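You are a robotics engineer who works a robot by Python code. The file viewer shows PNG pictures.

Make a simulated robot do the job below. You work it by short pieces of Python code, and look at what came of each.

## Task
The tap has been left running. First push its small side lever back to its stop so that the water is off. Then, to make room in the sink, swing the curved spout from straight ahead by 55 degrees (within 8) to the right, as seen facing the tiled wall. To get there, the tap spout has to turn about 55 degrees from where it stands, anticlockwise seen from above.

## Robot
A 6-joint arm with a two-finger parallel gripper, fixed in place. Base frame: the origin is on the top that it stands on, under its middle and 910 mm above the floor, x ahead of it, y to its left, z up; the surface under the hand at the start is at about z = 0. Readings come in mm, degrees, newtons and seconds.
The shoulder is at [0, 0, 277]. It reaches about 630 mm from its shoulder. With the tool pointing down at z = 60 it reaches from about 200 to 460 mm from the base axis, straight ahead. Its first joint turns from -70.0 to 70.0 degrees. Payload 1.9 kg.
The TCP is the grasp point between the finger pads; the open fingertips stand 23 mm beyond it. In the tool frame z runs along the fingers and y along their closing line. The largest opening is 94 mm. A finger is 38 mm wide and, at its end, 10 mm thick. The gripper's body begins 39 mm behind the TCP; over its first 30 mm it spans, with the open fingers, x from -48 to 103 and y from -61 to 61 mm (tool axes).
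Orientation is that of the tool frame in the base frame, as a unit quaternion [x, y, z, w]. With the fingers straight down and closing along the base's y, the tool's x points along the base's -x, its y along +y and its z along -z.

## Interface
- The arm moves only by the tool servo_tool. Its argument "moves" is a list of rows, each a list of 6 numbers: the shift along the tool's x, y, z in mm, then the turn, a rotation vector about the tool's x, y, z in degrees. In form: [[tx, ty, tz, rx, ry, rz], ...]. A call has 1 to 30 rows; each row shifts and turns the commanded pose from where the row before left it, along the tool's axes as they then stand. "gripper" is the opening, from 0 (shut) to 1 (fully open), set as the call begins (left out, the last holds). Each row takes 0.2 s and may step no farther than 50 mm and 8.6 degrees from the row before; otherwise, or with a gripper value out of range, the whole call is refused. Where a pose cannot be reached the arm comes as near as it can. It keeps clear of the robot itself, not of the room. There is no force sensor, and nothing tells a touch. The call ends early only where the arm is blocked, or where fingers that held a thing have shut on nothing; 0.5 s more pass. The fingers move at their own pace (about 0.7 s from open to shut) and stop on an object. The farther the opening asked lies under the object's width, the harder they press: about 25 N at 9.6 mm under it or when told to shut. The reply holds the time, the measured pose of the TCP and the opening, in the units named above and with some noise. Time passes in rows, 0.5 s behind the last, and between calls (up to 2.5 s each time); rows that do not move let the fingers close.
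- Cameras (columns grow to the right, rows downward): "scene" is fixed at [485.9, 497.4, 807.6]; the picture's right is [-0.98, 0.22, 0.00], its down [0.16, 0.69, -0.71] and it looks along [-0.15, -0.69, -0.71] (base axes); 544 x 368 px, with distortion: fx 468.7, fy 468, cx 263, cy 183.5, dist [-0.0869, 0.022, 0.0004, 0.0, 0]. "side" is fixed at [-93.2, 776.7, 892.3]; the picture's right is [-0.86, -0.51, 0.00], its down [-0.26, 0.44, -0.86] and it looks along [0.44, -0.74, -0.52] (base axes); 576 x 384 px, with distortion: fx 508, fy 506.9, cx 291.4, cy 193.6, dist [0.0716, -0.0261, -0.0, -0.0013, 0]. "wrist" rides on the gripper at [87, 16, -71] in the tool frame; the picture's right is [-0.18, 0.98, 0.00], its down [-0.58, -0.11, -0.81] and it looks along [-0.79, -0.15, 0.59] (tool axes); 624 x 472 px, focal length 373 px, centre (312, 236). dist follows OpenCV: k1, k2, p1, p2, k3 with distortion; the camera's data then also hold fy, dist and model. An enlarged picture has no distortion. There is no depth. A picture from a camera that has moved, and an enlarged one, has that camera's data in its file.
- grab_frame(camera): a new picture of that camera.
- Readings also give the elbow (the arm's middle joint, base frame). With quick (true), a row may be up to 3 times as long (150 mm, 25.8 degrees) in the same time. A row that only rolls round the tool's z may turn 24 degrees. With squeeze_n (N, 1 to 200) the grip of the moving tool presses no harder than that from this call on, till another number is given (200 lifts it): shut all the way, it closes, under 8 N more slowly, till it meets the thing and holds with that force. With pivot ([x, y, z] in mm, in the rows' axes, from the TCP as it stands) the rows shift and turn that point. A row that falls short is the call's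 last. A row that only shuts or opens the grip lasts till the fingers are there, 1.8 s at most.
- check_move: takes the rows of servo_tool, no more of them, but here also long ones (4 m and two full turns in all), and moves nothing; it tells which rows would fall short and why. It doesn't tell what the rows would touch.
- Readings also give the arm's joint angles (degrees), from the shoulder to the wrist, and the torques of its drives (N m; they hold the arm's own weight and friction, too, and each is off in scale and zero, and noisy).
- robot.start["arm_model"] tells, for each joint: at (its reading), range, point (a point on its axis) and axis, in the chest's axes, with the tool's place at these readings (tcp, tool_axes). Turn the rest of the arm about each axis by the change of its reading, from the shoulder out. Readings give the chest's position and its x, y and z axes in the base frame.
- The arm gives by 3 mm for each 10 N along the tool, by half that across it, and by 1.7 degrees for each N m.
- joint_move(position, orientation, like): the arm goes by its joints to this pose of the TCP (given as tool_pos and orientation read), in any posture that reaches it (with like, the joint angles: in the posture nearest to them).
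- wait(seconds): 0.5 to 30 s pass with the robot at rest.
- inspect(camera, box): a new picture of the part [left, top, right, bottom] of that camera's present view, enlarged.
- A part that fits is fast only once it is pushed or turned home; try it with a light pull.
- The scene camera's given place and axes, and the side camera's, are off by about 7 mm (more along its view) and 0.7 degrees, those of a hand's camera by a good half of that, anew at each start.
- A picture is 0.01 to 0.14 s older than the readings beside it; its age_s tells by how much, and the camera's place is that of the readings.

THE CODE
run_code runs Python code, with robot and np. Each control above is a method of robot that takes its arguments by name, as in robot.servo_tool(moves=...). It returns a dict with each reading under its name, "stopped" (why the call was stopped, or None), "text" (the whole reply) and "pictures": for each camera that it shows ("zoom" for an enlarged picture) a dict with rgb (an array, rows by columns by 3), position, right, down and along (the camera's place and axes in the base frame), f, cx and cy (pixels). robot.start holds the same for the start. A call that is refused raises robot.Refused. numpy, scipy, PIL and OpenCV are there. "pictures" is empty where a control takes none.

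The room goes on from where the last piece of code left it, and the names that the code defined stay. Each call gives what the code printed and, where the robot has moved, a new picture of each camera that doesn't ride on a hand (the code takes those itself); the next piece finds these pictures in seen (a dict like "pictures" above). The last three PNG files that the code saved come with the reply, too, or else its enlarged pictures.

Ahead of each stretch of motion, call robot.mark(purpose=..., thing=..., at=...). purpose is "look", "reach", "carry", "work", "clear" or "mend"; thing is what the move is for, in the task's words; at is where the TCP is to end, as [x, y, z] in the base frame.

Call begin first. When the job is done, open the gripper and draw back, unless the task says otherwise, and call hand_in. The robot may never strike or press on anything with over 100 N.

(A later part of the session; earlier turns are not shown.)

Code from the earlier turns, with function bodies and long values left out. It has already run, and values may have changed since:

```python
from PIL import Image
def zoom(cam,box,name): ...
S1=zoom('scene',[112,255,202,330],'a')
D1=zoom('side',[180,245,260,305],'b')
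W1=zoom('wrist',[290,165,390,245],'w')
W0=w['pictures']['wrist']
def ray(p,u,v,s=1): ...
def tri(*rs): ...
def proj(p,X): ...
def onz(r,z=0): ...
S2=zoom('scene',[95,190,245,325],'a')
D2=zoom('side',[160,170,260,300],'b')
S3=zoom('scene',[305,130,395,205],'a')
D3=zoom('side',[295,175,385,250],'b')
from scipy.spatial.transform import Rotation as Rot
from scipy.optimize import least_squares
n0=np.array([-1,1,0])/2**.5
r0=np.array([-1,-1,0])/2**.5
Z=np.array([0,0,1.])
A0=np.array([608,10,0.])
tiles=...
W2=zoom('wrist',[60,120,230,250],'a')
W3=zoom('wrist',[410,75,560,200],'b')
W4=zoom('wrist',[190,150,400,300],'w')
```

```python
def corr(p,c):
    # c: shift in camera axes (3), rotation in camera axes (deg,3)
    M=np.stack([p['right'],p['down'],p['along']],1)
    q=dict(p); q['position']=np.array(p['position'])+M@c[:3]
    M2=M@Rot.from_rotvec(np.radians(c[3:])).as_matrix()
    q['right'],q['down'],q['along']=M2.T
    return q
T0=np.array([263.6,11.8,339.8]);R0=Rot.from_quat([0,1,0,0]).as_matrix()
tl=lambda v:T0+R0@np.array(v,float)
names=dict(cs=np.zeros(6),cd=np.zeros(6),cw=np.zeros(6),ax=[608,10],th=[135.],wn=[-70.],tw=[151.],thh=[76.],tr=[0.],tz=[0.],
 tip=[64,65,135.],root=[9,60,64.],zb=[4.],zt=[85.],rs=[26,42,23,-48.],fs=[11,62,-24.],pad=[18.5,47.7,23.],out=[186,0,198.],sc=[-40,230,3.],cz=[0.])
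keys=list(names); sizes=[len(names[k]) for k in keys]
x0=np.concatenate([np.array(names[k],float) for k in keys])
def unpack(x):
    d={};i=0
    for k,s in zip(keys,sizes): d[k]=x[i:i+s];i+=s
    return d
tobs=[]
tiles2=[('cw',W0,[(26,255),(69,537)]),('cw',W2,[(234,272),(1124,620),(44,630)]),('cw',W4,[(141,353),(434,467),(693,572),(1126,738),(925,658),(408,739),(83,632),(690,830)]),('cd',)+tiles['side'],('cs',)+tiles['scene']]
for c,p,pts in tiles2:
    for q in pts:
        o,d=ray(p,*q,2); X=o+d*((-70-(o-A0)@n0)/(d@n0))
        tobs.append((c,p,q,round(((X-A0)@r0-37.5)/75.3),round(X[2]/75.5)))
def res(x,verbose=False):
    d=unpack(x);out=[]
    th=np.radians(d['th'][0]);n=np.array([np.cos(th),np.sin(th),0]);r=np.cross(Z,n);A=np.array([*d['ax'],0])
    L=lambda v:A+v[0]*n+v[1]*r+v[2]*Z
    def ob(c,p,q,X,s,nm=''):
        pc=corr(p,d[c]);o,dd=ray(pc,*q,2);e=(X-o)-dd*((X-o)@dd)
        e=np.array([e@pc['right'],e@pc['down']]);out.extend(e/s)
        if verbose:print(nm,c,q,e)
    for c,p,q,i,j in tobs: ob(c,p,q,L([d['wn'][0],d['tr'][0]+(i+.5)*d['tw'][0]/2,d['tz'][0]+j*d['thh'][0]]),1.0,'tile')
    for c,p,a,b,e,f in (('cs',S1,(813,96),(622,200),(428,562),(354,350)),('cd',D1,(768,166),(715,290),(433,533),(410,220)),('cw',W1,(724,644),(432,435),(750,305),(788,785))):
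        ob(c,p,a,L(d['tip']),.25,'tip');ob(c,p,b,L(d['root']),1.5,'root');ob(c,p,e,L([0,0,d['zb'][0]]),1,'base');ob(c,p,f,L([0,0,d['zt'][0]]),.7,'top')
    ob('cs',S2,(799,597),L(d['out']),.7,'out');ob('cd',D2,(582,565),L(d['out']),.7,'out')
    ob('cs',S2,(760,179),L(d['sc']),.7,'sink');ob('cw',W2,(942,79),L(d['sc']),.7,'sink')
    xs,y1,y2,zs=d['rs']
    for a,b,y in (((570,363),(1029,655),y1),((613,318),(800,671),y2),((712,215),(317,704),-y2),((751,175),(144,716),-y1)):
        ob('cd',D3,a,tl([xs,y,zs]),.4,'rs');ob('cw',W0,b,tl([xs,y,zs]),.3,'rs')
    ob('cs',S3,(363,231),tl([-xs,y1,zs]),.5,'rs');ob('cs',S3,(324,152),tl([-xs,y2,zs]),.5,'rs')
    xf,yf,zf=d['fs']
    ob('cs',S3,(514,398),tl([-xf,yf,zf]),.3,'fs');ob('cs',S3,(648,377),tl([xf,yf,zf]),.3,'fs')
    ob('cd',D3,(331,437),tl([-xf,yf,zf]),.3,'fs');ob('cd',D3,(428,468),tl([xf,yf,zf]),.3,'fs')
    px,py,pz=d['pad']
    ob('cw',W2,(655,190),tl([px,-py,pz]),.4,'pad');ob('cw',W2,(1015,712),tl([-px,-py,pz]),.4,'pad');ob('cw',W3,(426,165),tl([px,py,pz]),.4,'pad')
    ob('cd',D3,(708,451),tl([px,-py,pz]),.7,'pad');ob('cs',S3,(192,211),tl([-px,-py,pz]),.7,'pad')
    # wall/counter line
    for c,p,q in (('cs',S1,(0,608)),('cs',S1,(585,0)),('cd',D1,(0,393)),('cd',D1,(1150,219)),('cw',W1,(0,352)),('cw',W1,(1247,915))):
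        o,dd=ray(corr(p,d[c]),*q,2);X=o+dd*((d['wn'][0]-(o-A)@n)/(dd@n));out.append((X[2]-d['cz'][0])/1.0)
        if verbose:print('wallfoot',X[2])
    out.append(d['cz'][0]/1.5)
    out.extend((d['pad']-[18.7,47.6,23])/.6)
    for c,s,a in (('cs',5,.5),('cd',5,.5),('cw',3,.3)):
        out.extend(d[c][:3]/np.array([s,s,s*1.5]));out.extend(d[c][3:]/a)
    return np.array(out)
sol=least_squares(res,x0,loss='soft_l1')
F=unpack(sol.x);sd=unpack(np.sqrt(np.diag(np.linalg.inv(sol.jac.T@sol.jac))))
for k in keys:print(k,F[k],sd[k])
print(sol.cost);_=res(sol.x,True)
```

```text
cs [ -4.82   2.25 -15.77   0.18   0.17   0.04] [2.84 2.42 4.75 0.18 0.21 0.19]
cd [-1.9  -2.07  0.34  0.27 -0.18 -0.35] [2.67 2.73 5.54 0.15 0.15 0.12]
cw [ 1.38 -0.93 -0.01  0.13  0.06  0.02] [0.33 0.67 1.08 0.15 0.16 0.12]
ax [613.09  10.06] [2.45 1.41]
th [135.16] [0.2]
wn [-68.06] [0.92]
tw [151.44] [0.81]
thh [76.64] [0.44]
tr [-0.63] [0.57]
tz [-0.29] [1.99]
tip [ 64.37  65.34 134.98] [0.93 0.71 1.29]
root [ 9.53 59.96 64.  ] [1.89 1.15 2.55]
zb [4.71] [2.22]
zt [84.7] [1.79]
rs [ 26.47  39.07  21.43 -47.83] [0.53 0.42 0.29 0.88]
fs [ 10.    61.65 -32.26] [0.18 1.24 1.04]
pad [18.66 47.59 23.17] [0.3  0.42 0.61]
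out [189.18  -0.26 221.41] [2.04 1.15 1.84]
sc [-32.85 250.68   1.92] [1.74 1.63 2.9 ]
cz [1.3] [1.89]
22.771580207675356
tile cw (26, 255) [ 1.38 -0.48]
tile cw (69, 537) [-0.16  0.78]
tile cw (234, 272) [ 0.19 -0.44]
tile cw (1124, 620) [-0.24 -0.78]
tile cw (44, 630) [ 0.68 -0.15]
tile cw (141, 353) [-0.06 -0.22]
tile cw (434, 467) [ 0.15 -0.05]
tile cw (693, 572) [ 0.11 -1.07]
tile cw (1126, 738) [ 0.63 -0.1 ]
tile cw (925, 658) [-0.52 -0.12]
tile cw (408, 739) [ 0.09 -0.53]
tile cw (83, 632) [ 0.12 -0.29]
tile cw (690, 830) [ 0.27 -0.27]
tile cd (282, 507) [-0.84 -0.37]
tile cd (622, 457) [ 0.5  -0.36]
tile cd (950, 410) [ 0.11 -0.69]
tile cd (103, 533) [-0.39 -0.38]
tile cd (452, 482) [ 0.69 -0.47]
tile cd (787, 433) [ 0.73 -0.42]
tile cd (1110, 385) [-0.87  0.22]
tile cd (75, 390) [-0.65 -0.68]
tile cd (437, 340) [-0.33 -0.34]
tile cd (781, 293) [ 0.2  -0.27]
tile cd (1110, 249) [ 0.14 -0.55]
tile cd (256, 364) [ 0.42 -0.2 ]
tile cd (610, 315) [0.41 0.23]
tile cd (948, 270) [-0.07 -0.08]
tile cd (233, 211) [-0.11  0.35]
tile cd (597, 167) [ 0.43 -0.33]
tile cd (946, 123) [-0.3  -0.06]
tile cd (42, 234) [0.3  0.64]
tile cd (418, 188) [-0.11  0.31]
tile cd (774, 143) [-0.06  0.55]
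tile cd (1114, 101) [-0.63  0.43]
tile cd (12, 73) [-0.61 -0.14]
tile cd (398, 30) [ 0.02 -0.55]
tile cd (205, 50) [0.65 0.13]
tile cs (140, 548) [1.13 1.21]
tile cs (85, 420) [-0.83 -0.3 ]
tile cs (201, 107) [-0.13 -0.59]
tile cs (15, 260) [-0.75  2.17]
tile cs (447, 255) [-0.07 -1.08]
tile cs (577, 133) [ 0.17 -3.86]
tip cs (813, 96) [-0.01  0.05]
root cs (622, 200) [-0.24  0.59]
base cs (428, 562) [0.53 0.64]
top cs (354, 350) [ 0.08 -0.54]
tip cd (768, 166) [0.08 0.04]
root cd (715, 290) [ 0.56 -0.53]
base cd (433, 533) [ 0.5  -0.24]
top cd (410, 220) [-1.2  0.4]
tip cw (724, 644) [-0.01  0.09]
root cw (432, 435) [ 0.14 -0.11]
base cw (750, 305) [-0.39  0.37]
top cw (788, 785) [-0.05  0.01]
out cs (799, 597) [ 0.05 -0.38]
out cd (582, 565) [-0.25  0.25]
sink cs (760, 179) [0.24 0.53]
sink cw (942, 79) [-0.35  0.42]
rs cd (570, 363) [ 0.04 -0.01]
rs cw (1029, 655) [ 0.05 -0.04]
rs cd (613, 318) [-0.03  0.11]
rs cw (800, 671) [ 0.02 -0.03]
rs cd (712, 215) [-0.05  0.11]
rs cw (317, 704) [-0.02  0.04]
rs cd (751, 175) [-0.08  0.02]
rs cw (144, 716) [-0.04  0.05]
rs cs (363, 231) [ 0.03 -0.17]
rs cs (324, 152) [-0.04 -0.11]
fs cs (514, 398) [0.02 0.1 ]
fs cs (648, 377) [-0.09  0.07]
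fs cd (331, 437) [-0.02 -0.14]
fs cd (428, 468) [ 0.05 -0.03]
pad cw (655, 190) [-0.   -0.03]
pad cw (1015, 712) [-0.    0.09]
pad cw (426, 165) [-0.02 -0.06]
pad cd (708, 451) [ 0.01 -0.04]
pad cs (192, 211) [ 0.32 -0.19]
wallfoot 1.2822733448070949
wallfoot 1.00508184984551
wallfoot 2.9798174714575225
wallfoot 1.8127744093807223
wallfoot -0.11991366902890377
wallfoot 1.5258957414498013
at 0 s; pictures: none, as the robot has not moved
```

```python
from PIL import ImageDraw
A=np.array([*F['ax'],0]);th=np.radians(135.1);n=np.array([np.cos(th),np.sin(th),0]);r=np.cross(Z,n)
L=lambda a,b,c:A+a*n+b*r+c*Z
toL=lambda X:np.stack([(X-A)@n,(X-A)@r,X[...,2]],-1)
S2c=corr(S2,F['cs'])
for q in [(362,555),(305,380),(255,215),(248,150),(275,100),(330,93),(420,122),(520,180),(620,260),(700,350),(760,440),(788,510),(797,570),(799,597),(803,632)]:
    o,d=ray(S2c,*q,2);X=o+d*(-(o-A)@r/(d@r));print(q,toL(X))
am=robot.start['arm_model'];q0=np.array(am['at']);PT=np.array(am['point']);AX=np.array(am['axis']);CH=np.array([0,0,277.])
def fk(q,allp=False):
    R=np.eye(3);t=np.zeros(3);P=[]
    for i in range(7):
        P.append(R@PT[i]+t+CH)
        if i==2: continue
        Ri=Rot.from_rotvec(AX[i]/np.linalg.norm(AX[i])*np.radians(q[i]-q0[i])).as_matrix()
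        t=t+R@(PT[i]-Ri@PT[i]);R=R@Ri
    p=R@np.array(am['tcp'])+t+CH;Rt=R@np.array(am['tool_axes']).T
    return (p,Rt,P) if allp else (p,Rt)
def ik(p,R,q):
    idx=[0,1,3,4,5,6];q=np.array(q,float)
    def f(x):
        qq=q.copy();qq[idx]=x;pp,RR=fk(qq)
        return np.r_[pp-p,200*Rot.from_matrix(RR@R.T).as_rotvec()]
    s=least_squares(f,q[idx]);q[idx]=s.x;return q,np.linalg.norm(s.fun)
def ori(az,pitch,roll=0):
    a,b=np.radians([az,pitch]);z=np.array([np.cos(a)*np.cos(b),np.sin(a)*np.cos(b),-np.sin(b)]);y=np.array([-np.sin(a),np.cos(a),0]);x=np.cross(y,z)
    return np.stack([x,y,z],1)@Rot.from_rotvec([0,0,np.radians(roll)]).as_matrix()
from scipy.spatial.transform import Slerp
def interp(p0,Ra,p1,Rb,N):
    s=Slerp([0,1],Rot.from_matrix([Ra,Rb]));return [(p0+(p1-p0)*t,s(t).as_matrix()) for t in np.arange(1,N+1)/N]
def track(path,q,pr=True):
    for p,R in path:
        q2,e=ik(p,R,q)
        if pr:print(p.round(0),q2.round(0),round(e,1),round(np.abs(q2-q).max(),0))
        q=q2
    return q
for az,pi in ((-30,25),(-30,35)):
    R=ori(az,pi);e=np.array([-19,0,23.])
    pa=L(75,64,118)-R@e;pb=L(3,64,140)-R@e
    print(az,pi)
    track(interp(T0,R0,pa,R,8)+interp(pa,R,pb,R,4),q0)
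```

```text
(362, 555) [-5.49  0.   75.2 ]
(305, 380) [ -2.97   0.   176.61]
(255, 215) [  0.86   0.   258.77]
(248, 150) [  8.16   0.   291.44]
(275, 100) [ 27.76   0.   323.48]
(330, 93) [ 51.88  -0.   340.37]
(420, 122) [ 84.22   0.   348.7 ]
(520, 180) [116.01   0.   346.57]
(620, 260) [145.33  -0.   335.15]
(700, 350) [167.18   0.   314.66]
(760, 440) [182.81   0.   288.56]
(788, 510) [189.1    0.   262.33]
(797, 570) [189.51   0.   234.22]
(799, 597) [188.97  -0.   220.36]
(803, 632) [188.75  -0.   202.23]
-30 25
[292.  14. 311.] [ -4.  11.   0. 100. -23.  72. -11.] 0.0 19.0
[320.  17. 282.] [ -7.  15.   0. 105. -24.  54.   5.] 0.0 19.0
[348.  19. 254.] [ -9.  20.   0. 108. -32.  37.  26.] 0.0 21.0
[377.  22. 225.] [-11.  27.   0. 109. -56.  26.  60.] 0.0 34.0
[405.  24. 196.] [-13.  36.   0. 107. -92.  27. 101.] 0.0 41.0
[433.  27. 168.] [ -14.   46.    0.  102. -116.   35.  125.] 0.0 24.0
[462.  30. 139.] [ -16.   58.    0.   93. -127.   46.  134.] 0.0 11.0
[490.  32. 111.] [ -17.   70.    0.   79. -130.   55.  135.] 0.0 14.0
[503.  19. 116.] [ -14.   70.    0.   76. -129.   52.  133.] 0.0 3.0
[515.   7. 122.] [ -12.   71.    0.   72. -128.   49.  130.] 0.0 4.0
[528.  -6. 127.] [ -10.   72.    0.   67. -125.   46.  127.] 0.0 5.0
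[541. -19. 133.] [  -8.   73.    0.   62. -121.   42.  122.] 0.0 5.0
-30 35
[292.  14. 312.] [ -4.  11.   0.  99. -24.  75. -12.] 0.0 17.0
[320.  17. 284.] [ -6.  16.   0. 102. -23.  58.   2.] 0.0 16.0
[348.  20. 256.] [ -8.  21.   0. 104. -27.  43.  18.] 0.0 17.0
[376.  22. 228.] [-10.  28.   0. 104. -40.  32.  42.] 0.0 23.0
[404.  25. 200.] [-11.  36.   0. 102. -65.  26.  73.] 0.0 32.0
[433.  27. 172.] [-13.  45.   0.  98. -91.  28. 102.] 0.0 29.0
[461.  30. 144.] [ -14.   55.    0.   90. -107.   35.  119.] 0.0 16.0
[489.  33. 116.] [ -15.   66.    0.   78. -113.   42.  124.] 0.0 12.0
[502.  20. 121.] [ -13.   66.    0.   74. -110.   40.  120.] 0.0 4.0
[515.   7. 127.] [ -11.   67.    0.   70. -106.   38.  114.] 0.0 5.0
[527.  -6. 132.] [  -9.   69.    0.   64. -101.   36.  108.] 0.0 7.0
[540. -18. 138.] [ -7.  70.   0.  58. -94.  34.  99.] 0.0 9.0
at 0 s; pictures: none, as the robot has not moved
```

```python
RS=189.
def spout(ang):
    a=np.radians(ang);d=np.cos(a)*n+np.sin(a)*r
    P=[A+Z*z for z in np.linspace(0,255,40)]+[A+d*RS/2*(1-np.cos(t))+Z*(255+RS/2*np.sin(t)) for t in np.linspace(0,np.pi,50)]+[A+d*RS+Z*z for z in np.linspace(255,202,10)]
    return np.array(P)
water=np.array([L(RS,0,z) for z in np.linspace(200,-100,60)])
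def boxes(g):
    h=47*g
    return {'f1':([-20,h,-39],[20,h+14,23]),'f2':([-20,-h-14,-39],[20,-h,23]),'body':([-48,-61,-110],[35,61,-39]),'cam':([30,-5,-105],[112,38,-55]),'wr':([-45,-45,-210],[45,45,-110])}
def clear(p,R,P,g,rad):
    Q=(P-p)@R;o={}
    for k,(lo,hi) in boxes(g).items():
        o[k]=round(float(np.min(np.linalg.norm(np.maximum(0,np.maximum(np.array(lo)-Q,Q-np.array(hi))),axis=1))-rad))
    return o
E=np.array([-19,0,23.])
def edge(phi,rho=85,off=5):
    a=np.radians(phi);return L(rho*np.sin(a)+off*np.cos(a),64,52+rho*np.cos(a)-off*np.sin(a))
RL=ori(-25,25)
pre=L(80,68,116)-RL@E
for p,R in interp(T0,R0,pre,RL,10)+[(edge(f)-RL@E,RL) for f in (38,25,12,0,-5)]:
    print(p.round(),clear(p,R,spout(0),0,13),min(clear(p,R,water,0,6).values()))
qL=track(interp(T0,R0,pre,RL,10),q0)
def sp(ang,z=240,rad=RS):
    a=np.radians(ang);return A+(np.cos(a)*n+np.sin(a)*r)*rad+Z*z
for pi in (0,10,25,40):
    print('pitch',pi)
    Rg=ori(-45,pi)
    q=track(interp(pre,RL,sp(0)-Rg[:,2]*55,Rg,5),qL)
    track([(sp(a),ori(-45+a,pi)) for a in np.linspace(0,55,6)]+[(sp(55)-ori(10,pi)[:,2]*s,ori(10,pi)) for s in (40,80)],q)
    print(clear(sp(0),Rg,spout(0),.6,12))
```

```text
[285.  14. 317.] {'f1': 195, 'f2': 204, 'body': 164, 'cam': 246, 'wr': 205} 222
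[307.  16. 294.] {'f1': 174, 'f2': 184, 'body': 142, 'cam': 221, 'wr': 186} 196
[329.  17. 270.] {'f1': 156, 'f2': 167, 'body': 120, 'cam': 198, 'wr': 166} 170
[351.  19. 247.] {'f1': 139, 'f2': 151, 'body': 101, 'cam': 175, 'wr': 147} 144
[373.  21. 224.] {'f1': 125, 'f2': 138, 'body': 84, 'cam': 154, 'wr': 129} 119
[395.  23. 201.] {'f1': 113, 'f2': 127, 'body': 70, 'cam': 133, 'wr': 111} 95
[417.  25. 178.] {'f1': 105, 'f2': 119, 'body': 57, 'cam': 113, 'wr': 96} 72
[439.  27. 155.] {'f1': 96, 'f2': 110, 'body': 47, 'cam': 98, 'wr': 81} 55
[460.  29. 132.] {'f1': 91, 'f2': 104, 'body': 38, 'cam': 94, 'wr': 66} 45
[482.  31. 109.] {'f1': 88, 'f2': 92, 'body': 30, 'cam': 100, 'wr': 51} 34
[502.  17. 108.] {'f1': 66, 'f2': 72, 'body': 32, 'cam': 94, 'wr': 48} 38
[513.   5. 119.] {'f1': 55, 'f2': 62, 'body': 37, 'cam': 87, 'wr': 53} 44
[526.  -7. 127.] {'f1': 44, 'f2': 55, 'body': 46, 'cam': 85, 'wr': 59} 50
[538. -20. 130.] {'f1': 39, 'f2': 51, 'body': 56, 'cam': 89, 'wr': 65} 56
[543. -25. 130.] {'f1': 38, 'f2': 51, 'body': 50, 'cam': 93, 'wr': 67} 60
[285.  14. 317.] [ -4.  10.   0.  99. -24.  76. -14.] 0.0 16.0
[307.  16. 294.] [ -5.  12.   0. 104. -22.  61.  -3.] 0.0 16.0
[329.  17. 270.] [ -7.  16.   0. 107. -24.  46.  10.] 0.0 15.0
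[351.  19. 247.] [ -8.  21.   0. 110. -32.  32.  28.] 0.0 19.0
[373.  21. 224.] [-10.  26.   0. 111. -55.  23.  59.] 0.0 31.0
[395.  23. 201.] [-11.  33.   0. 110. -92.  22. 100.] 0.0 41.0
[417.  25. 178.] [ -12.   41.    0.  108. -119.   29.  126.] 0.0 27.0
[439.  27. 155.] [ -14.   49.    0.  103. -132.   38.  138.] 0.0 13.0
[460.  29. 132.] [ -15.   58.    0.   96. -139.   47.  142.] 0.0 9.0
[482.  31. 109.] [ -15.   68.    0.   86. -141.   55.  143.] 0.0 10.0
pitch 0
[474.  61. 135.] [ -22.   66.    0.   85. -133.   64.  135.] 0.0 9.0
[465.  91. 161.] [ -29.   66.    0.   81. -126.   73.  125.] 0.0 9.0
[457. 122. 187.] [ -34.   67.    0.   74. -122.   84.  115.] 0.0 10.0
[449. 152. 214.] [ -39.   69.    0.   63. -122.   95.  103.] 0.0 12.0
[440. 182. 240.] [ -43.   74.    0.   47. -125.  107.   87.] 0.0 16.0
[479. 143. 240.] [ -36.   76.    0.   42. -124.   99.   88.] 0.0 9.0
[456. 115. 240.] [ -33.   60.    0.   81. -135.   91.  117.] 0.0 40.0
[439.  84. 240.] [ -28.   52.    0.  104. -153.   90.  135.] 0.0 23.0
[428.  49. 240.] [ -18.   48.    0.  119. -178.   94.  145.] 0.0 24.0
[424.  13. 240.] [  -4.   47.    0.  125. -205.   98.  149.] 0.0 27.0
[427. -23. 240.] [  11.   47.    0.  122. -231.   96.  155.] 0.0 25.0
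[388. -30. 240.] [  15.   45.    0.  133. -239.  107.  147.] 0.0 11.0
[348. -37. 240.] [  20.   44.    0.  143. -250.  119.  136.] 0.0 12.0
{'f1': 16, 'f2': 16, 'body': 27, 'cam': 43, 'wr': 98}
pitch 10
[474.  61. 137.] [ -22.   65.    0.   85. -130.   61.  134.] 0.0 11.0
[466.  91. 165.] [ -28.   63.    0.   81. -121.   68.  124.] 0.0 10.0
[457. 121. 193.] [ -34.   63.    0.   74. -115.   77.  113.] 0.0 11.0
[449. 152. 221.] [ -38.   64.    0.   64. -112.   88.  101.] 0.0 12.0
[441. 182. 250.] [ -43.   69.    0.   48. -113.  100.   85.] 0.0 16.0
[479. 143. 240.] [ -36.   72.    0.   43. -112.   92.   86.] 0.0 8.0
[456. 115. 240.] [ -33.   56.    0.   82. -123.   79.  115.] 0.0 39.0
[439.  84. 240.] [ -27.   47.    0.  104. -143.   74.  135.] 0.0 23.0
[428.  49. 240.] [ -17.   42.    0.  119. -168.   75.  149.] 0.0 26.0
[424.  13. 240.] [  -3.   40.    0.  125. -197.   77.  157.] 0.0 28.0
[427. -23. 240.] [  11.   41.    0.  122. -224.   76.  165.] 0.0 28.0
[388. -30. 247.] [  15.   36.    0.  133. -230.   83.  161.] 0.0 11.0
[349. -37. 254.] [  19.   32.    0.  143. -236.   90.  156.] 0.0 10.0
{'f1': 16, 'f2': 16, 'body': 23, 'cam': 47, 'wr': 94}
pitch 25
[475.  60. 139.] [ -21.   63.    0.   85. -127.   57.  133.] 0.0 15.0
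[467.  90. 170.] [ -27.   60.    0.   81. -113.   61.  120.] 0.0 14.0
[459. 119. 201.] [ -32.   59.    0.   74. -103.   68.  107.] 0.0 13.0
[452. 149. 232.] [-36.  59.   0.  62. -96.  79.  93.] 0.0 14.0
[444. 179. 263.] [-40.  63.   0.  44. -95.  94.  76.] 0.0 19.0
[479. 143. 240.] [-34.  68.   0.  39. -94.  87.  77.] 0.0 8.0
[456. 115. 240.] [ -31.   51.    0.   79. -102.   65.  104.] 0.0 39.0
[439.  84. 240.] [ -25.   41.    0.  101. -121.   53.  126.] 0.0 22.0
[428.  49. 240.] [ -16.   35.    0.  115. -150.   46.  146.] 0.0 29.0
[424.  13. 240.] [  -3.   33.    0.  120. -185.   45.  165.] 0.0 35.0
[427. -23. 240.] [  10.   34.    0.  117. -221.   45.  183.] 0.0 36.0
[391. -29. 257.] [  13.   26.    0.  127. -225.   48.  183.] 0.0 10.0
[356. -36. 274.] [  17.   18.    0.  135. -230.   49.  185.] 0.0 8.0
{'f1': 16, 'f2': 16, 'body': 12, 'cam': 51, 'wr': 83}
pitch 40
[476.  59. 142.] [ -21.   62.    0.   85. -122.   52.  131.] 0.0 19.0
[469.  88. 175.] [ -25.   58.    0.   80. -103.   54.  114.] 0.0 19.0
[463. 116. 209.] [-29.  56.   0.  71. -88.  62.  97.] 0.0 17.0
[456. 145. 242.] [-33.  56.   0.  57. -80.  75.  80.] 0.0 17.0
[449. 173. 275.] [-36.  64.   0.  29. -80.  98.  57.] 0.0 28.0
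[479. 143. 240.] [-31.  69.   0.  27. -77.  90.  59.] 0.0 8.0
[456. 115. 240.] [-28.  49.   0.  71. -77.  59.  84.] 0.0 45.0
[439.  84. 240.] [-23.  39.   0.  93. -87.  40.  97.] 0.0 21.0
[428.  49. 240.] [ -14.   32.    0.  106. -109.   23.  116.] 0.0 22.0
[424.  13. 240.] [  -3.   30.    0.  111. -167.   13.  164.] 0.0 58.0
[427. -23. 240.] [   9.   31.    0.  108. -246.   19.  224.] 0.0 79.0
[397. -28. 266.] [  11.   22.    0.  115. -255.   19.  231.] 0.0 9.0
[367. -34. 291.] [  13.   14.    0.  120. -270.   20.  244.] 0.0 15.0
{'f1': 16, 'f2': 16, 'body': -2, 'cam': 49, 'wr': 68}
at 0 s; pictures: none, as the robot has not moved
```

```python
def rows(path,p,R):
    out=[]
    for p2,R2 in path:
        out.append([float(v) for v in np.r_[R.T@(p2-p),np.degrees(Rot.from_matrix(R.T@R2).as_rotvec())]]);p,R=p2,R2
    return out
def bez(P,t):
    P=[np.array(x,float) for x in P]
    while len(P)>1:P=[a*(1-t)+b*t for a,b in zip(P[:-1],P[1:])]
    return P[0]
def ease(N):
    t=np.arange(1,N+1)/N;return .3*t+.7*(3*t*t-2*t**3)
def curve(P,Ra,Rb,N):
    s=Slerp([0,1],Rot.from_matrix([Ra,Rb]));return [(bez(P,t),s(min(t,1)).as_matrix()) for t in ease(N)]
cmd=[T0.copy(),R0.copy()]
def go(path,**k):
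    global last
    last=robot.servo_tool(moves=rows(path,*cmd),**k);cmd[:]=path[-1]
    print(last['text']);print('stopped',last['stopped'],'err',np.array(last['tool_pos'])-cmd[0],np.degrees((Rot.from_quat(last['orientation'])*Rot.from_matrix(cmd[1]).inv()).as_rotvec()))
    return last
lever=np.array([L(64.4*t,59+6.3*t,52+83*t) for t in np.linspace(0,1,30)])
pre=L(88,67,118)-RL@E
path=curve([T0,pre+np.array([-80,0,55]),pre],R0,RL,16)
mins=[(min(clear(p,R,spout(0),0,13).values()),min(clear(p,R,water,0,6).values()),min(clear(p,R,lever,0,5).values())) for p,R in path]
print(mins)
ck=robot.check_move(moves=rows(path,*cmd));print(ck['text'])
track(path,q0)
assert np.min(mins)>=12
robot.mark(purpose='reach',thing='small side lever of the tap',at=[float(v) for v in pre])
go(path,gripper=0)
wA=robot.grab_frame(camera='wrist')['pictures']['wrist'];Image.fromarray(wA['rgb']).resize((1248,944),Image.BICUBIC).save('w.png')
S4=zoom('scene',[115,225,245,330],'a');D4=zoom('side',[180,230,290,310],'b')
```

```text
[(180, 239, 283), (166, 223, 266), (151, 204, 244), (133, 182, 220), (115, 158, 193), (98, 134, 167), (83, 112, 141), (69, 90, 116), (58, 72, 94), (48, 58, 74), (41, 48, 58), (36, 43, 45), (32, 38, 35), (29, 35, 28), (28, 32, 24), (27, 30, 23)]
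every row is in reach
[271.  13. 331.] [ -3.   9.   0.  96. -26.  87. -22.] 0.0 5.0
[281.  15. 317.] [ -4.  10.   0.  99. -24.  79. -17.] 0.0 8.0
[295.  18. 299.] [ -5.  12.   0. 101. -22.  69. -10.] 0.0 10.0
[311.  20. 280.] [ -6.  15.   0. 104. -21.  58.  -2.] 0.0 11.0
[329.  23. 258.] [ -7.  18.   0. 106. -22.  47.   8.] 0.0 12.0
[347.  26. 237.] [ -9.  23.   0. 108. -27.  35.  21.] 0.0 14.0
[366.  28. 215.] [-10.  27.   0. 109. -40.  26.  42.] 0.0 21.0
[384.  31. 195.] [-11.  33.   0. 109. -66.  20.  73.] 0.0 31.0
[401.  33. 177.] [-12.  38.   0. 108. -96.  22. 105.] 0.0 32.0
[418.  34. 161.] [ -13.   44.    0.  106. -116.   28.  125.] 0.0 20.0
[433.  35. 146.] [ -14.   50.    0.  103. -127.   35.  135.] 0.0 11.0
[446.  36. 135.] [ -15.   55.    0.  100. -133.   41.  140.] 0.0 6.0
[457.  37. 126.] [ -16.   59.    0.   96. -137.   46.  142.] 0.0 5.0
[466.  37. 118.] [ -16.   63.    0.   93. -139.   51.  143.] 0.0 4.0
[473.  37. 114.] [ -16.   65.    0.   90. -140.   54.  143.] 0.0 3.0
[477.  37. 111.] [ -17.   67.    0.   88. -141.   56.  143.] 0.0 2.0
clock: 3.8
tool_pos: [475.8, 37.6, 112.3]
orientation: [0.181, 0.824, -0.117, 0.523]
grip_width: 0.1
joint angles: [-16.6, 67.0, 0.0, 87.9, -140.8, 55.8, 142.8]
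joint torques: [-0.1, -7.18, 0.39, -2.75, -0.36, 0.7, 0.06]
elbow: [233.5, 71.2, 354.3]
joints allow a turn about the tool's z of: [30.0, -310.0]
chest position: [-1.0, -0.2, 277.0]
chest axes: [[1.0, 0.0, 0.0], [0.0, 1.0, 0.0], [0.0, 0.0, 1.0]]
stopped None err [-1.5   0.68  1.8 ] [-0.12  0.22  0.09]
a 3.45 times; it has an f, cx and cy of its own 1617.0 562.7 -143.5 (371, 544, 3)
b 4.80 times; it has an f, cx and cy of its own 2439.6 557.4 -174.4 (384, 576, 3)
at 4 s; pictures: scene, side, w.png, a.png, b.png
```

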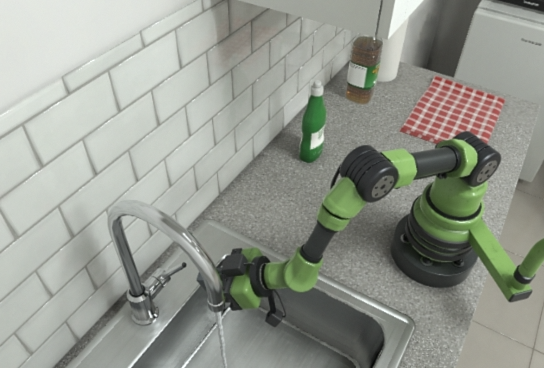

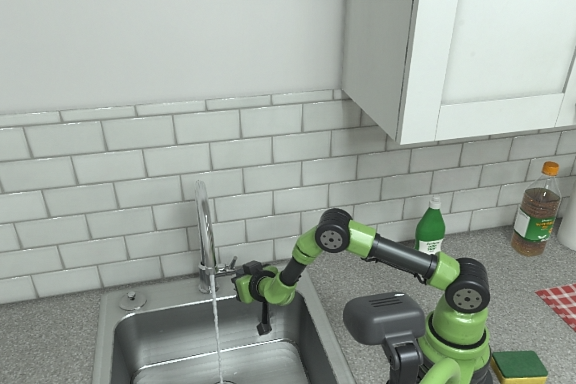

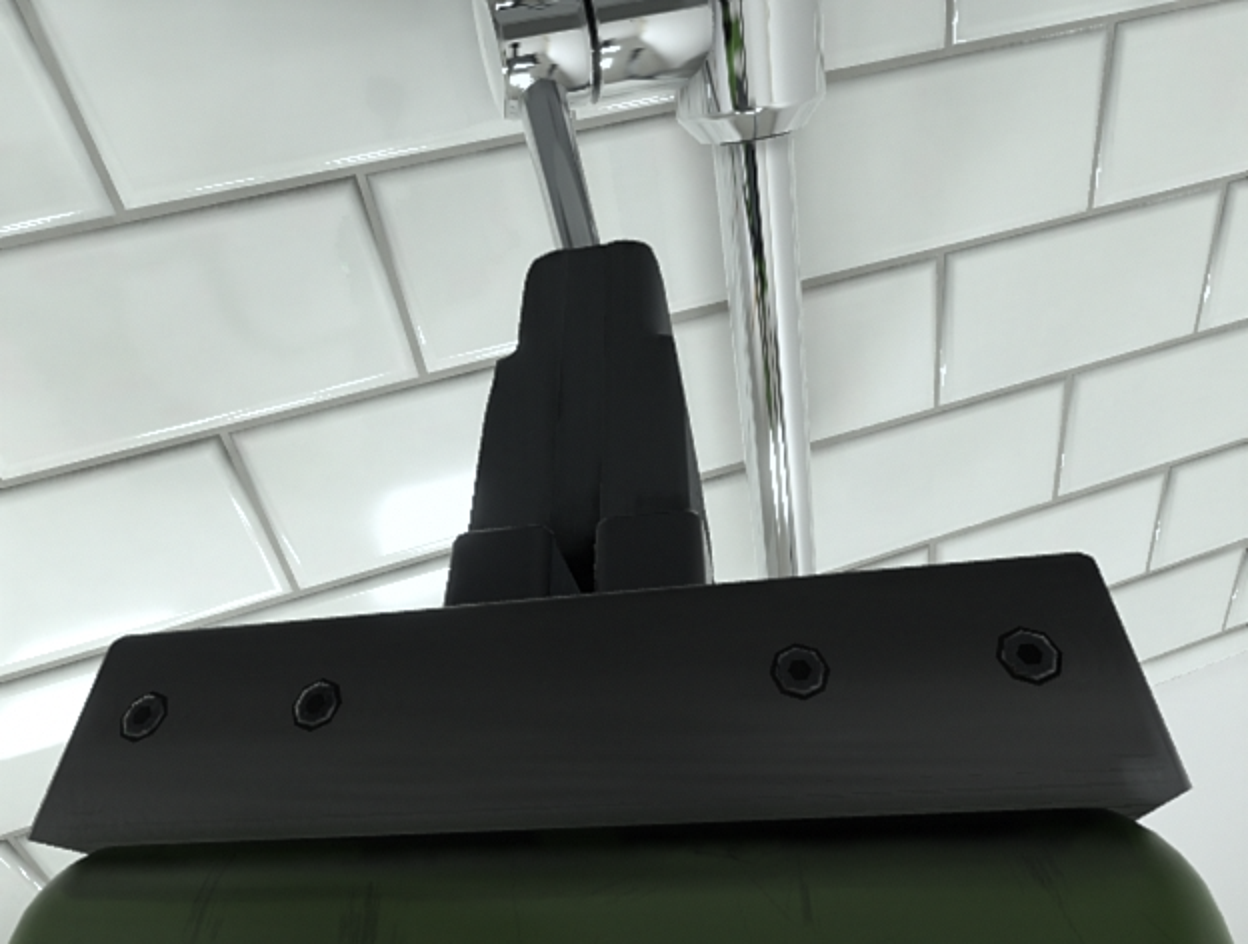

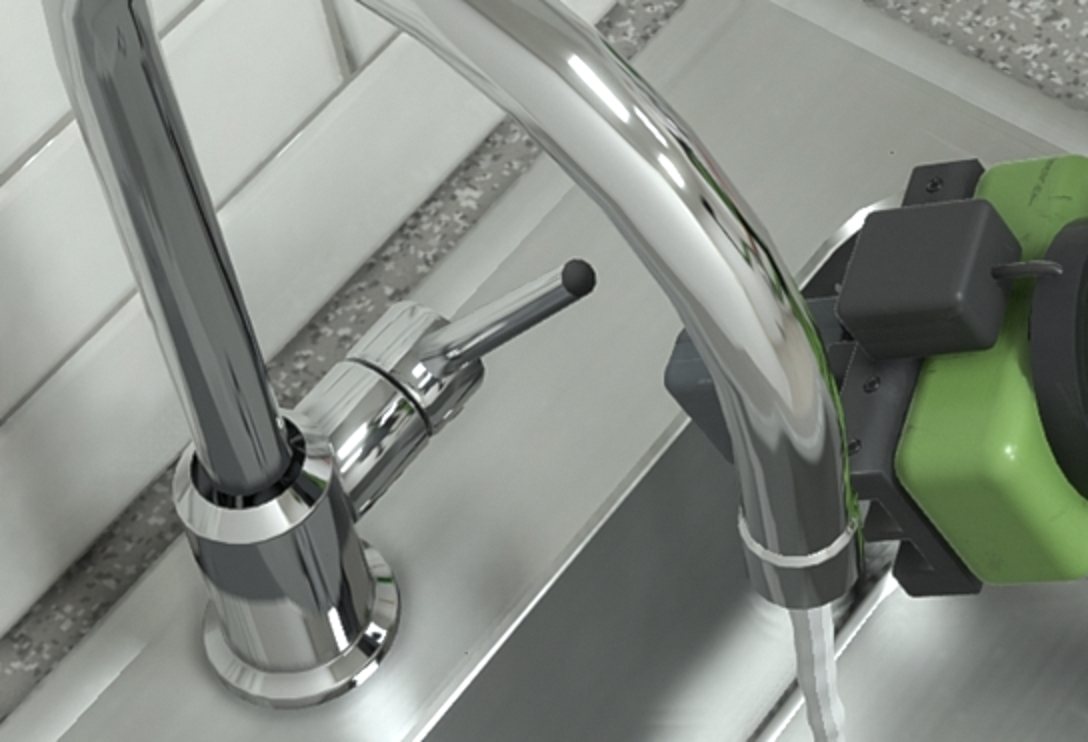

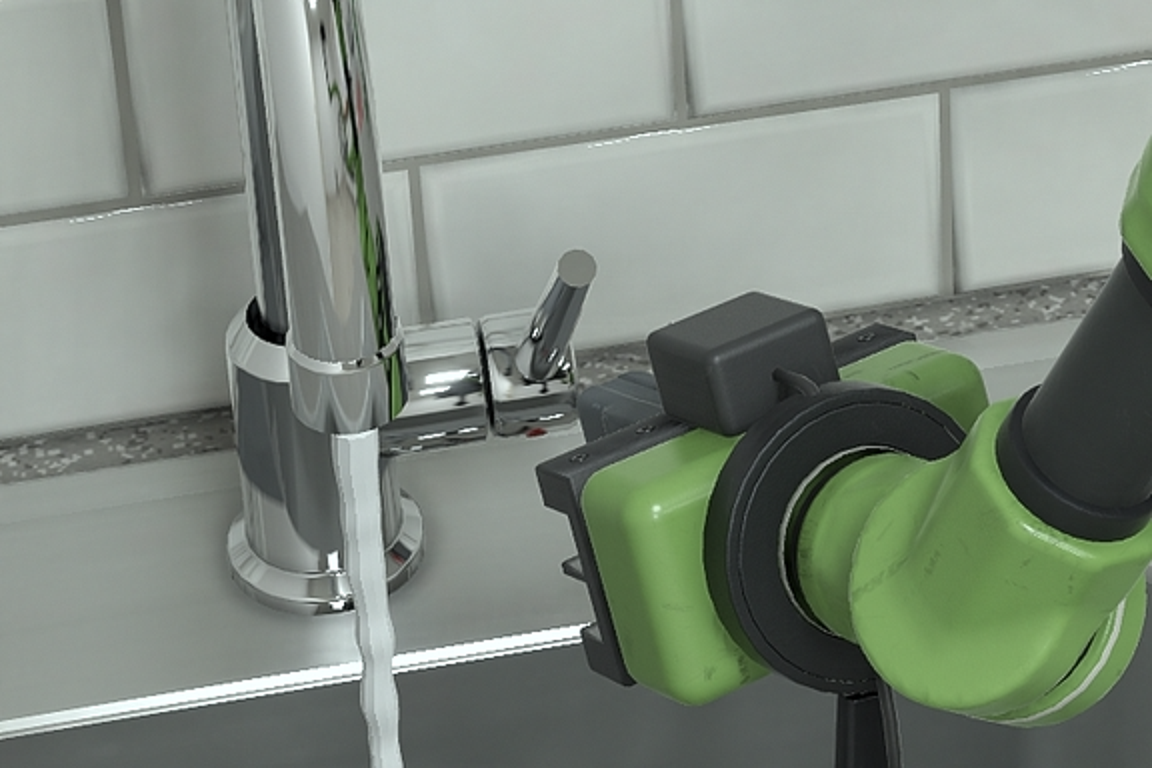

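```python
P2=lambda p,c,X:(proj(corr(p,F[c]),X)+.5)*2-.5
print(wA['position'],wA['along'])
# present tool pose from wrist camera pose
M0=np.stack([W0['right'],W0['down'],W0['along']],1);Mt=R0.T@M0;ct=R0.T@(W0['position']-T0)
def toolfrom(w):
    M=np.stack([w['right'],w['down'],w['along']],1);R=M@Mt.T;return w['position']-R@ct,R
pA,RA=toolfrom(wA);print(pA,ct)
print('wrist pred root, rod, top',P2(wA,'cw',[L(*F['root']),lever[14],lever[18],L(0,0,85),L(0,0,200)]))
for q in [(543,92),(577,243)]:
    o,d=ray(corr(wA,F['cw']),*q,2);nn=np.cross(lever[-1]-lever[0],r);X=o+d*((lever[0]-o)@nn/(d@nn));print('rod',toL(X))
for q in [(116,218),(360,171),(420,380),(225,432),(1114,21),(1093,211),(941,254),(939,410)]:
    o,d=ray(corr(wA,F['cw']),*q,2);X=o+d*((F['wn'][0]-(o-A)@n)/(d@n));l=toL(X);print('tile',l,(l[1]-F['tr'][0])/75.72-.5,(l[2]+.3)/76.64)
xs,y1,y2,zs=F['rs']
for y,a,b in ((y1,(854,446),(579,458)),(y2,(871,384),(646,430)),(-y1,(934,185),(868,338))):
    X,e=tri(ray(corr(S4,F['cs']),*a,2),ray(corr(D4,F['cd']),*b,2));print(X,e,X-(pre+RL@[-xs,y,zs]),X-(pA+RA@[-xs,y,zs]))
```

```text
[392.3  94.8  63.4] [ 0.73 -0.5   0.47]
[477.58  37.17 111.28] [ 86.5  16.7 -71.6]
wrist pred root, rod, top [[536.42  95.68]
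 [568.09 223.67]
 [581.62 278.46]
 [749.88 138.84]
 [777.59 484.79]]
rod [ 8.91 58.03 63.48]
rod [34.41 61.38 96.35]
tile [-68.06 188.36  76.23] 1.9958479480627345 0.9986296638969274
tile [-68.06 111.12  76.71] 0.9757847833318263 1.0048141742266894
tile [-68.06 112.95 152.1 ] 1.0000010431152346 1.9885418571458364
tile [-68.06 185.58 153.46] 1.9591326467010242 2.006288594950063
tile [ -68.06 -189.78   76.85] -2.998063652566826 1.006618230046993
tile [ -68.06 -191.    151.08] -3.014110314738929 1.975232586429574
tile [ -68.06 -113.69  153.43] -1.9931924428643206 2.0059155520135663
tile [ -68.06 -115.39  228.32] -2.015644642048483 2.98298137295673
[462.15  86.91 155.89] [0.3 0.3] [-2.51  0.99  1.19] [-2.82  0.7   0.45]
[455.28  70.18 155.11] [0.16 0.16] [-1.93  0.25  0.41] [-2.29 -0.03 -0.39]
[429.77  14.99 154.86] [0.04 0.04] [-1.87 -0.11  0.16] [-2.41 -0.31 -0.86]
at 4 s; pictures: none, as the robot has not moved
```

```python
pts=[L(81,66,117),L(70,65,116)]+[edge(f) for f in (38,30,22,15,9,4.5,1.5,0)]
path=[(p-RL@E,RL) for p in pts]
print(robot.check_move(moves=rows(path,*cmd))['text'])
robot.mark(purpose='work',thing='small side lever of the tap',at=[float(v) for v in path[-1][0]])
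go(path)
wB=robot.grab_frame(camera='wrist')['pictures']['wrist'];Image.fromarray(wB['rgb']).resize((1248,944),Image.BICUBIC).save('w.png')
S5=zoom('scene',[115,225,245,330],'a');D5=zoom('side',[180,220,290,300],'b')
pB,RB=toolfrom(wB);print(pB-cmd[0],toL(pB+RB@E))
```

```text
every row is in reach
clock: 6.2
tool_pos: [536.6, -18.4, 131.7]
orientation: [0.181, 0.825, -0.117, 0.523]
grip_width: 0.1
joint angles: [-6.5, 71.1, 0.0, 67.8, -132.9, 39.6, 132.0]
joint torques: [0.87, -8.86, 0.48, -4.58, -0.56, 0.54, -0.01]
elbow: [248.2, 28.7, 335.7]
joints allow a turn about the tool's z of: [40.0, -300.0]
chest position: [-1.0, -0.2, 277.0]
chest axes: [[1.0, 0.0, 0.0], [0.0, 1.0, 0.0], [0.0, 0.0, 1.0]]
stopped None err [-1.61  1.15  2.2 ] [-0.11  0.28  0.12]
a 3.45 times; it has an f, cx and cy of its own 1617.0 562.7 -143.5 (371, 544, 3)
b 4.80 times; it has an f, cx and cy of its own 2439.6 557.4 -126.7 (384, 576, 3)
[ 0.64 -0.07 -0.47] [  4.5   63.5  136.42]
at 6 s; pictures: scene, side, w.png, a.png, b.png
```

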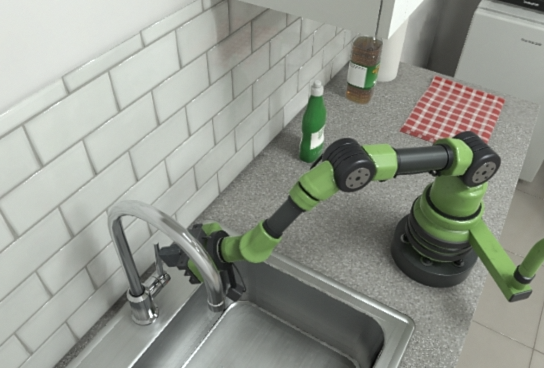

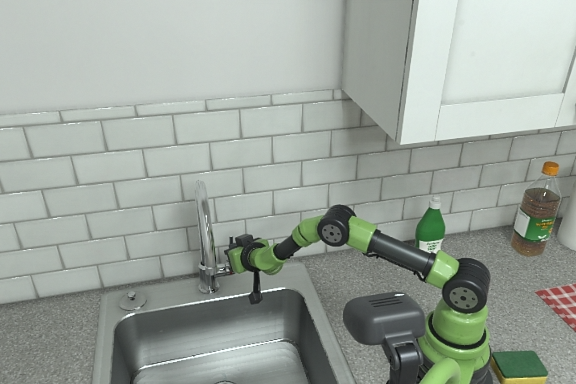

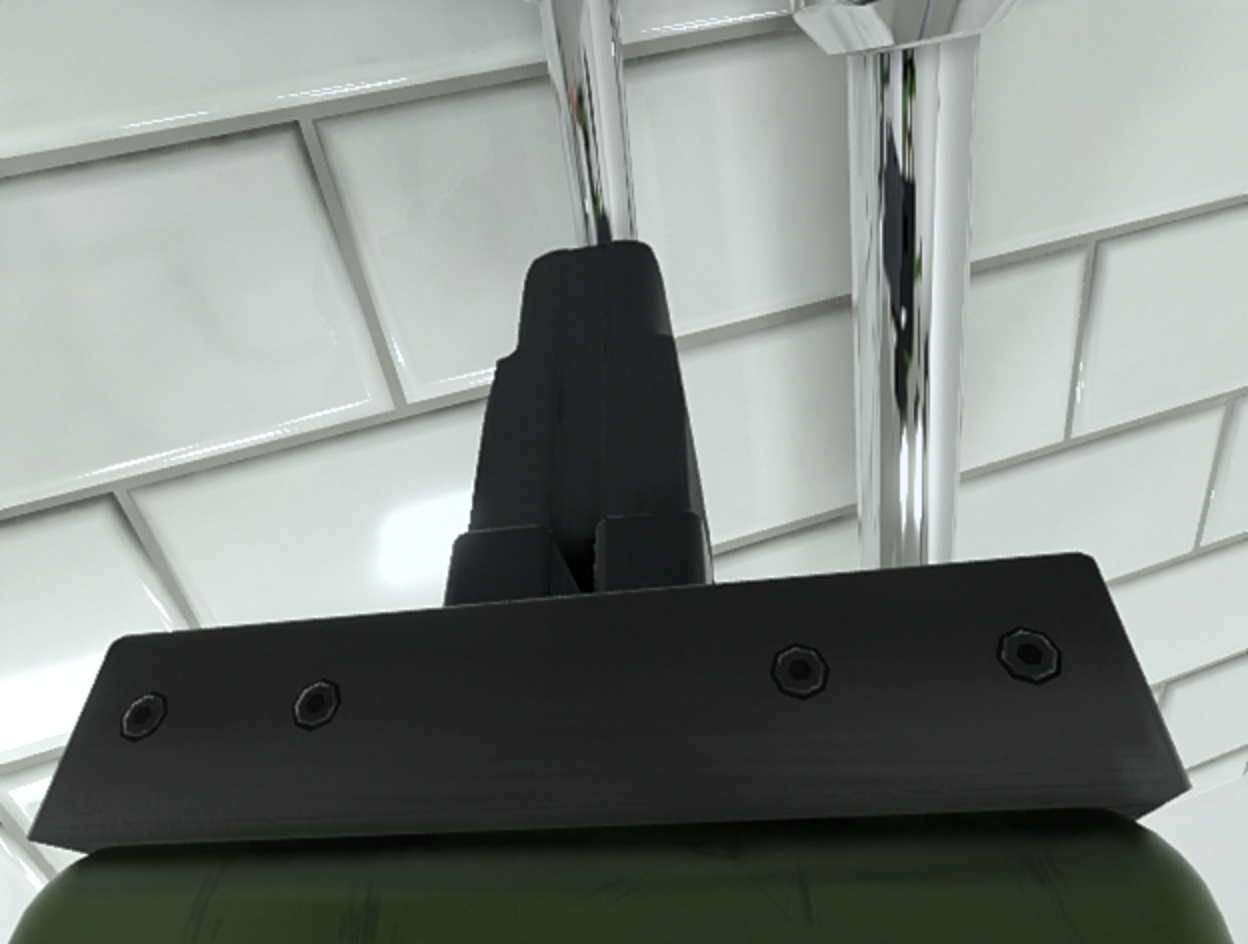

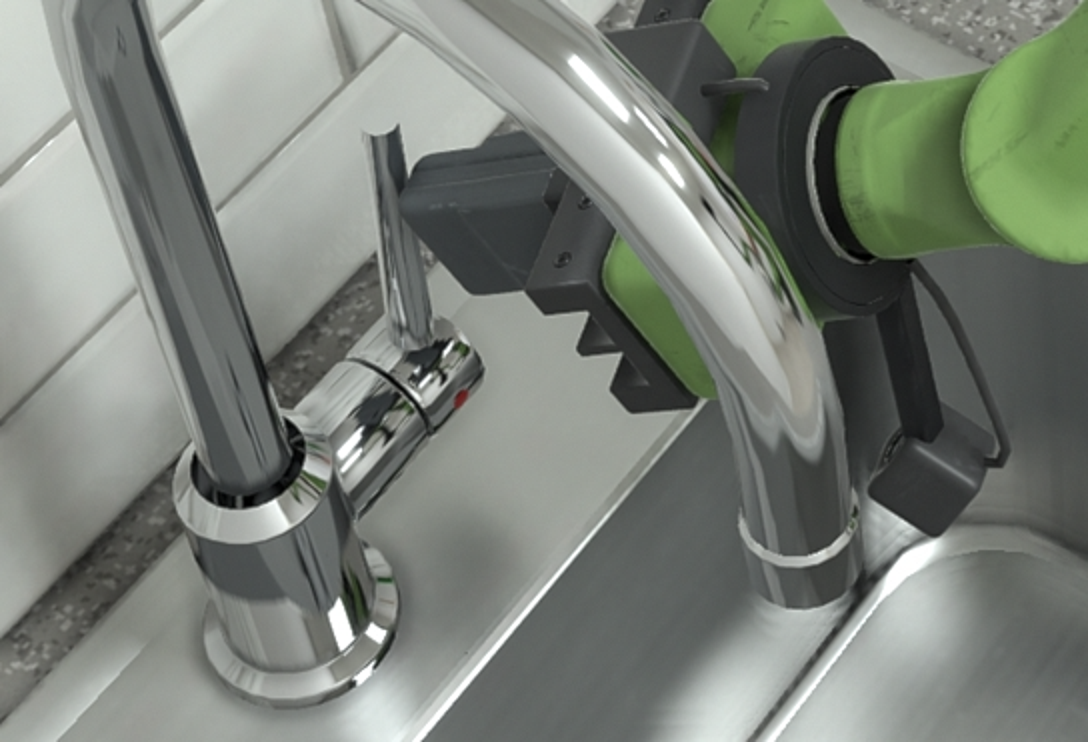

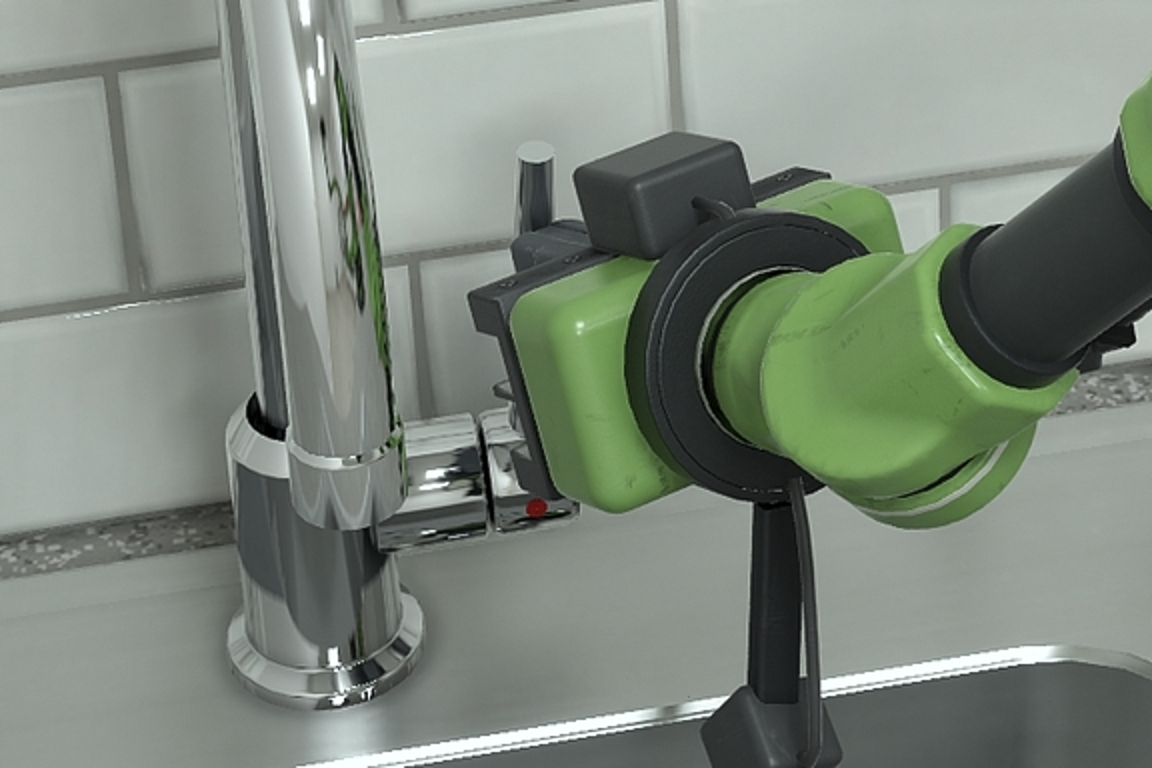

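```python
X,e=tri(ray(corr(S5,F['cs']),380,122,2),ray(corr(D5,F['cd']),535,151,2));l=toL(X);print(l,e,np.degrees(np.arctan2(l[0],l[2]-52)))
X,e=tri(ray(corr(S5,F['cs']),461,398,2),ray(corr(D5,F['cd']),537,508,2));print('dot',toL(X),e)
S6=zoom('scene',[130,235,190,295],'a')
```

```text
[  3.32  65.04 158.1 ] [0.15 0.15] 1.7935170752911496
dot [16.85 57.57 52.11] [0.04 0.04]
a 6.06 times; it has an f, cx and cy of its own 2840.2 901.5 -313.5 (371, 544, 3)
at 6 s; pictures: a.png
```

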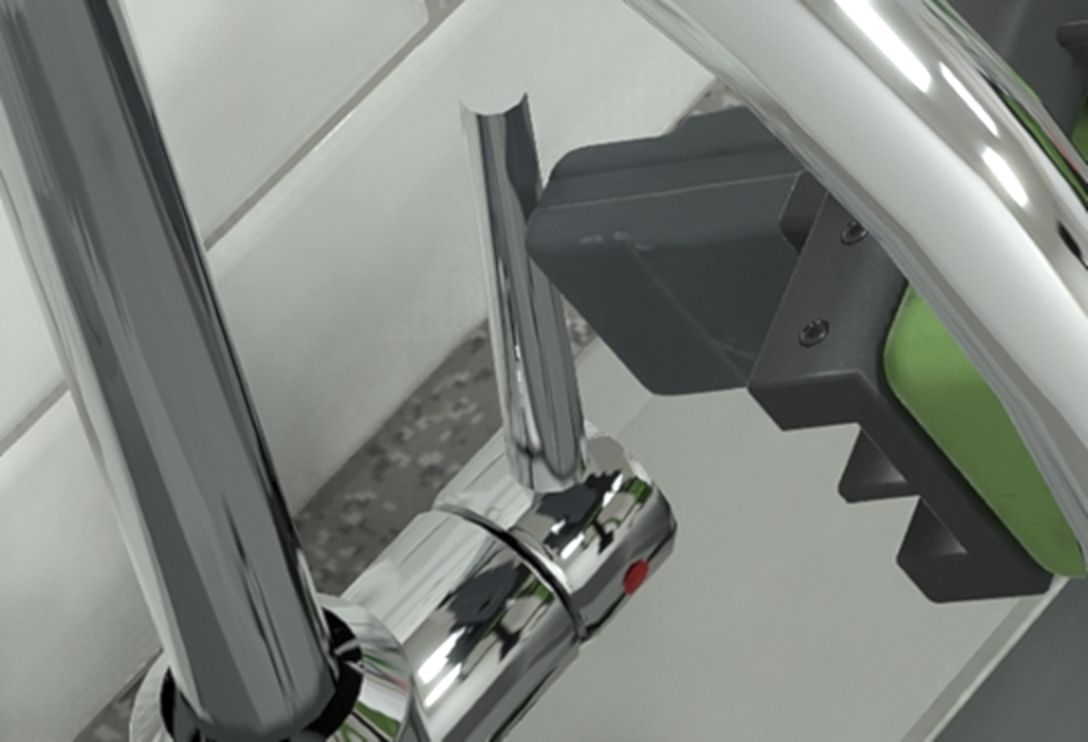

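```python
path=[(L(v,64,137)-RL@E,RL) for v in (2.2,0)]
robot.mark(purpose='work',thing='small side lever of the tap',at=[float(v) for v in path[-1][0]])
go(path)
wC=robot.grab_frame(camera='wrist')['pictures']['wrist']
S7=zoom('scene',[130,235,190,295],'a');D7=zoom('side',[180,220,290,300],'b')
pC,RC=toolfrom(wC);print(pC-cmd[0],toL(pC+RC@E))
```

```text
clock: 7.3
tool_pos: [539.3, -18.9, 128.9]
orientation: [0.181, 0.824, -0.117, 0.524]
grip_width: 0.1
joint angles: [-6.3, 71.4, 0.0, 67.2, -132.8, 39.3, 131.7]
joint torques: [2.83, -9.68, 0.31, -5.79, -0.92, 0.91, 0.06]
elbow: [250.7, 27.2, 334.9]
joints allow a turn about the tool's z of: [40.0, -300.0]
chest position: [-1.0, -0.2, 277.0]
chest axes: [[1.0, 0.0, 0.0], [0.0, 1.0, 0.0], [0.0, 0.0, 1.0]]
stopped None err [-2.45  4.17 -0.6 ] [-0.14  0.12  0.11]
a 6.06 times; it has an f, cx and cy of its own 2840.2 901.5 -313.5 (371, 544, 3)
b 4.80 times; it has an f, cx and cy of its own 2439.6 557.4 -126.7 (384, 576, 3)
[-0.48  2.63 -0.74] [  2.23  62.32 136.18]
at 7 s; pictures: scene, side, a.png, b.png
```

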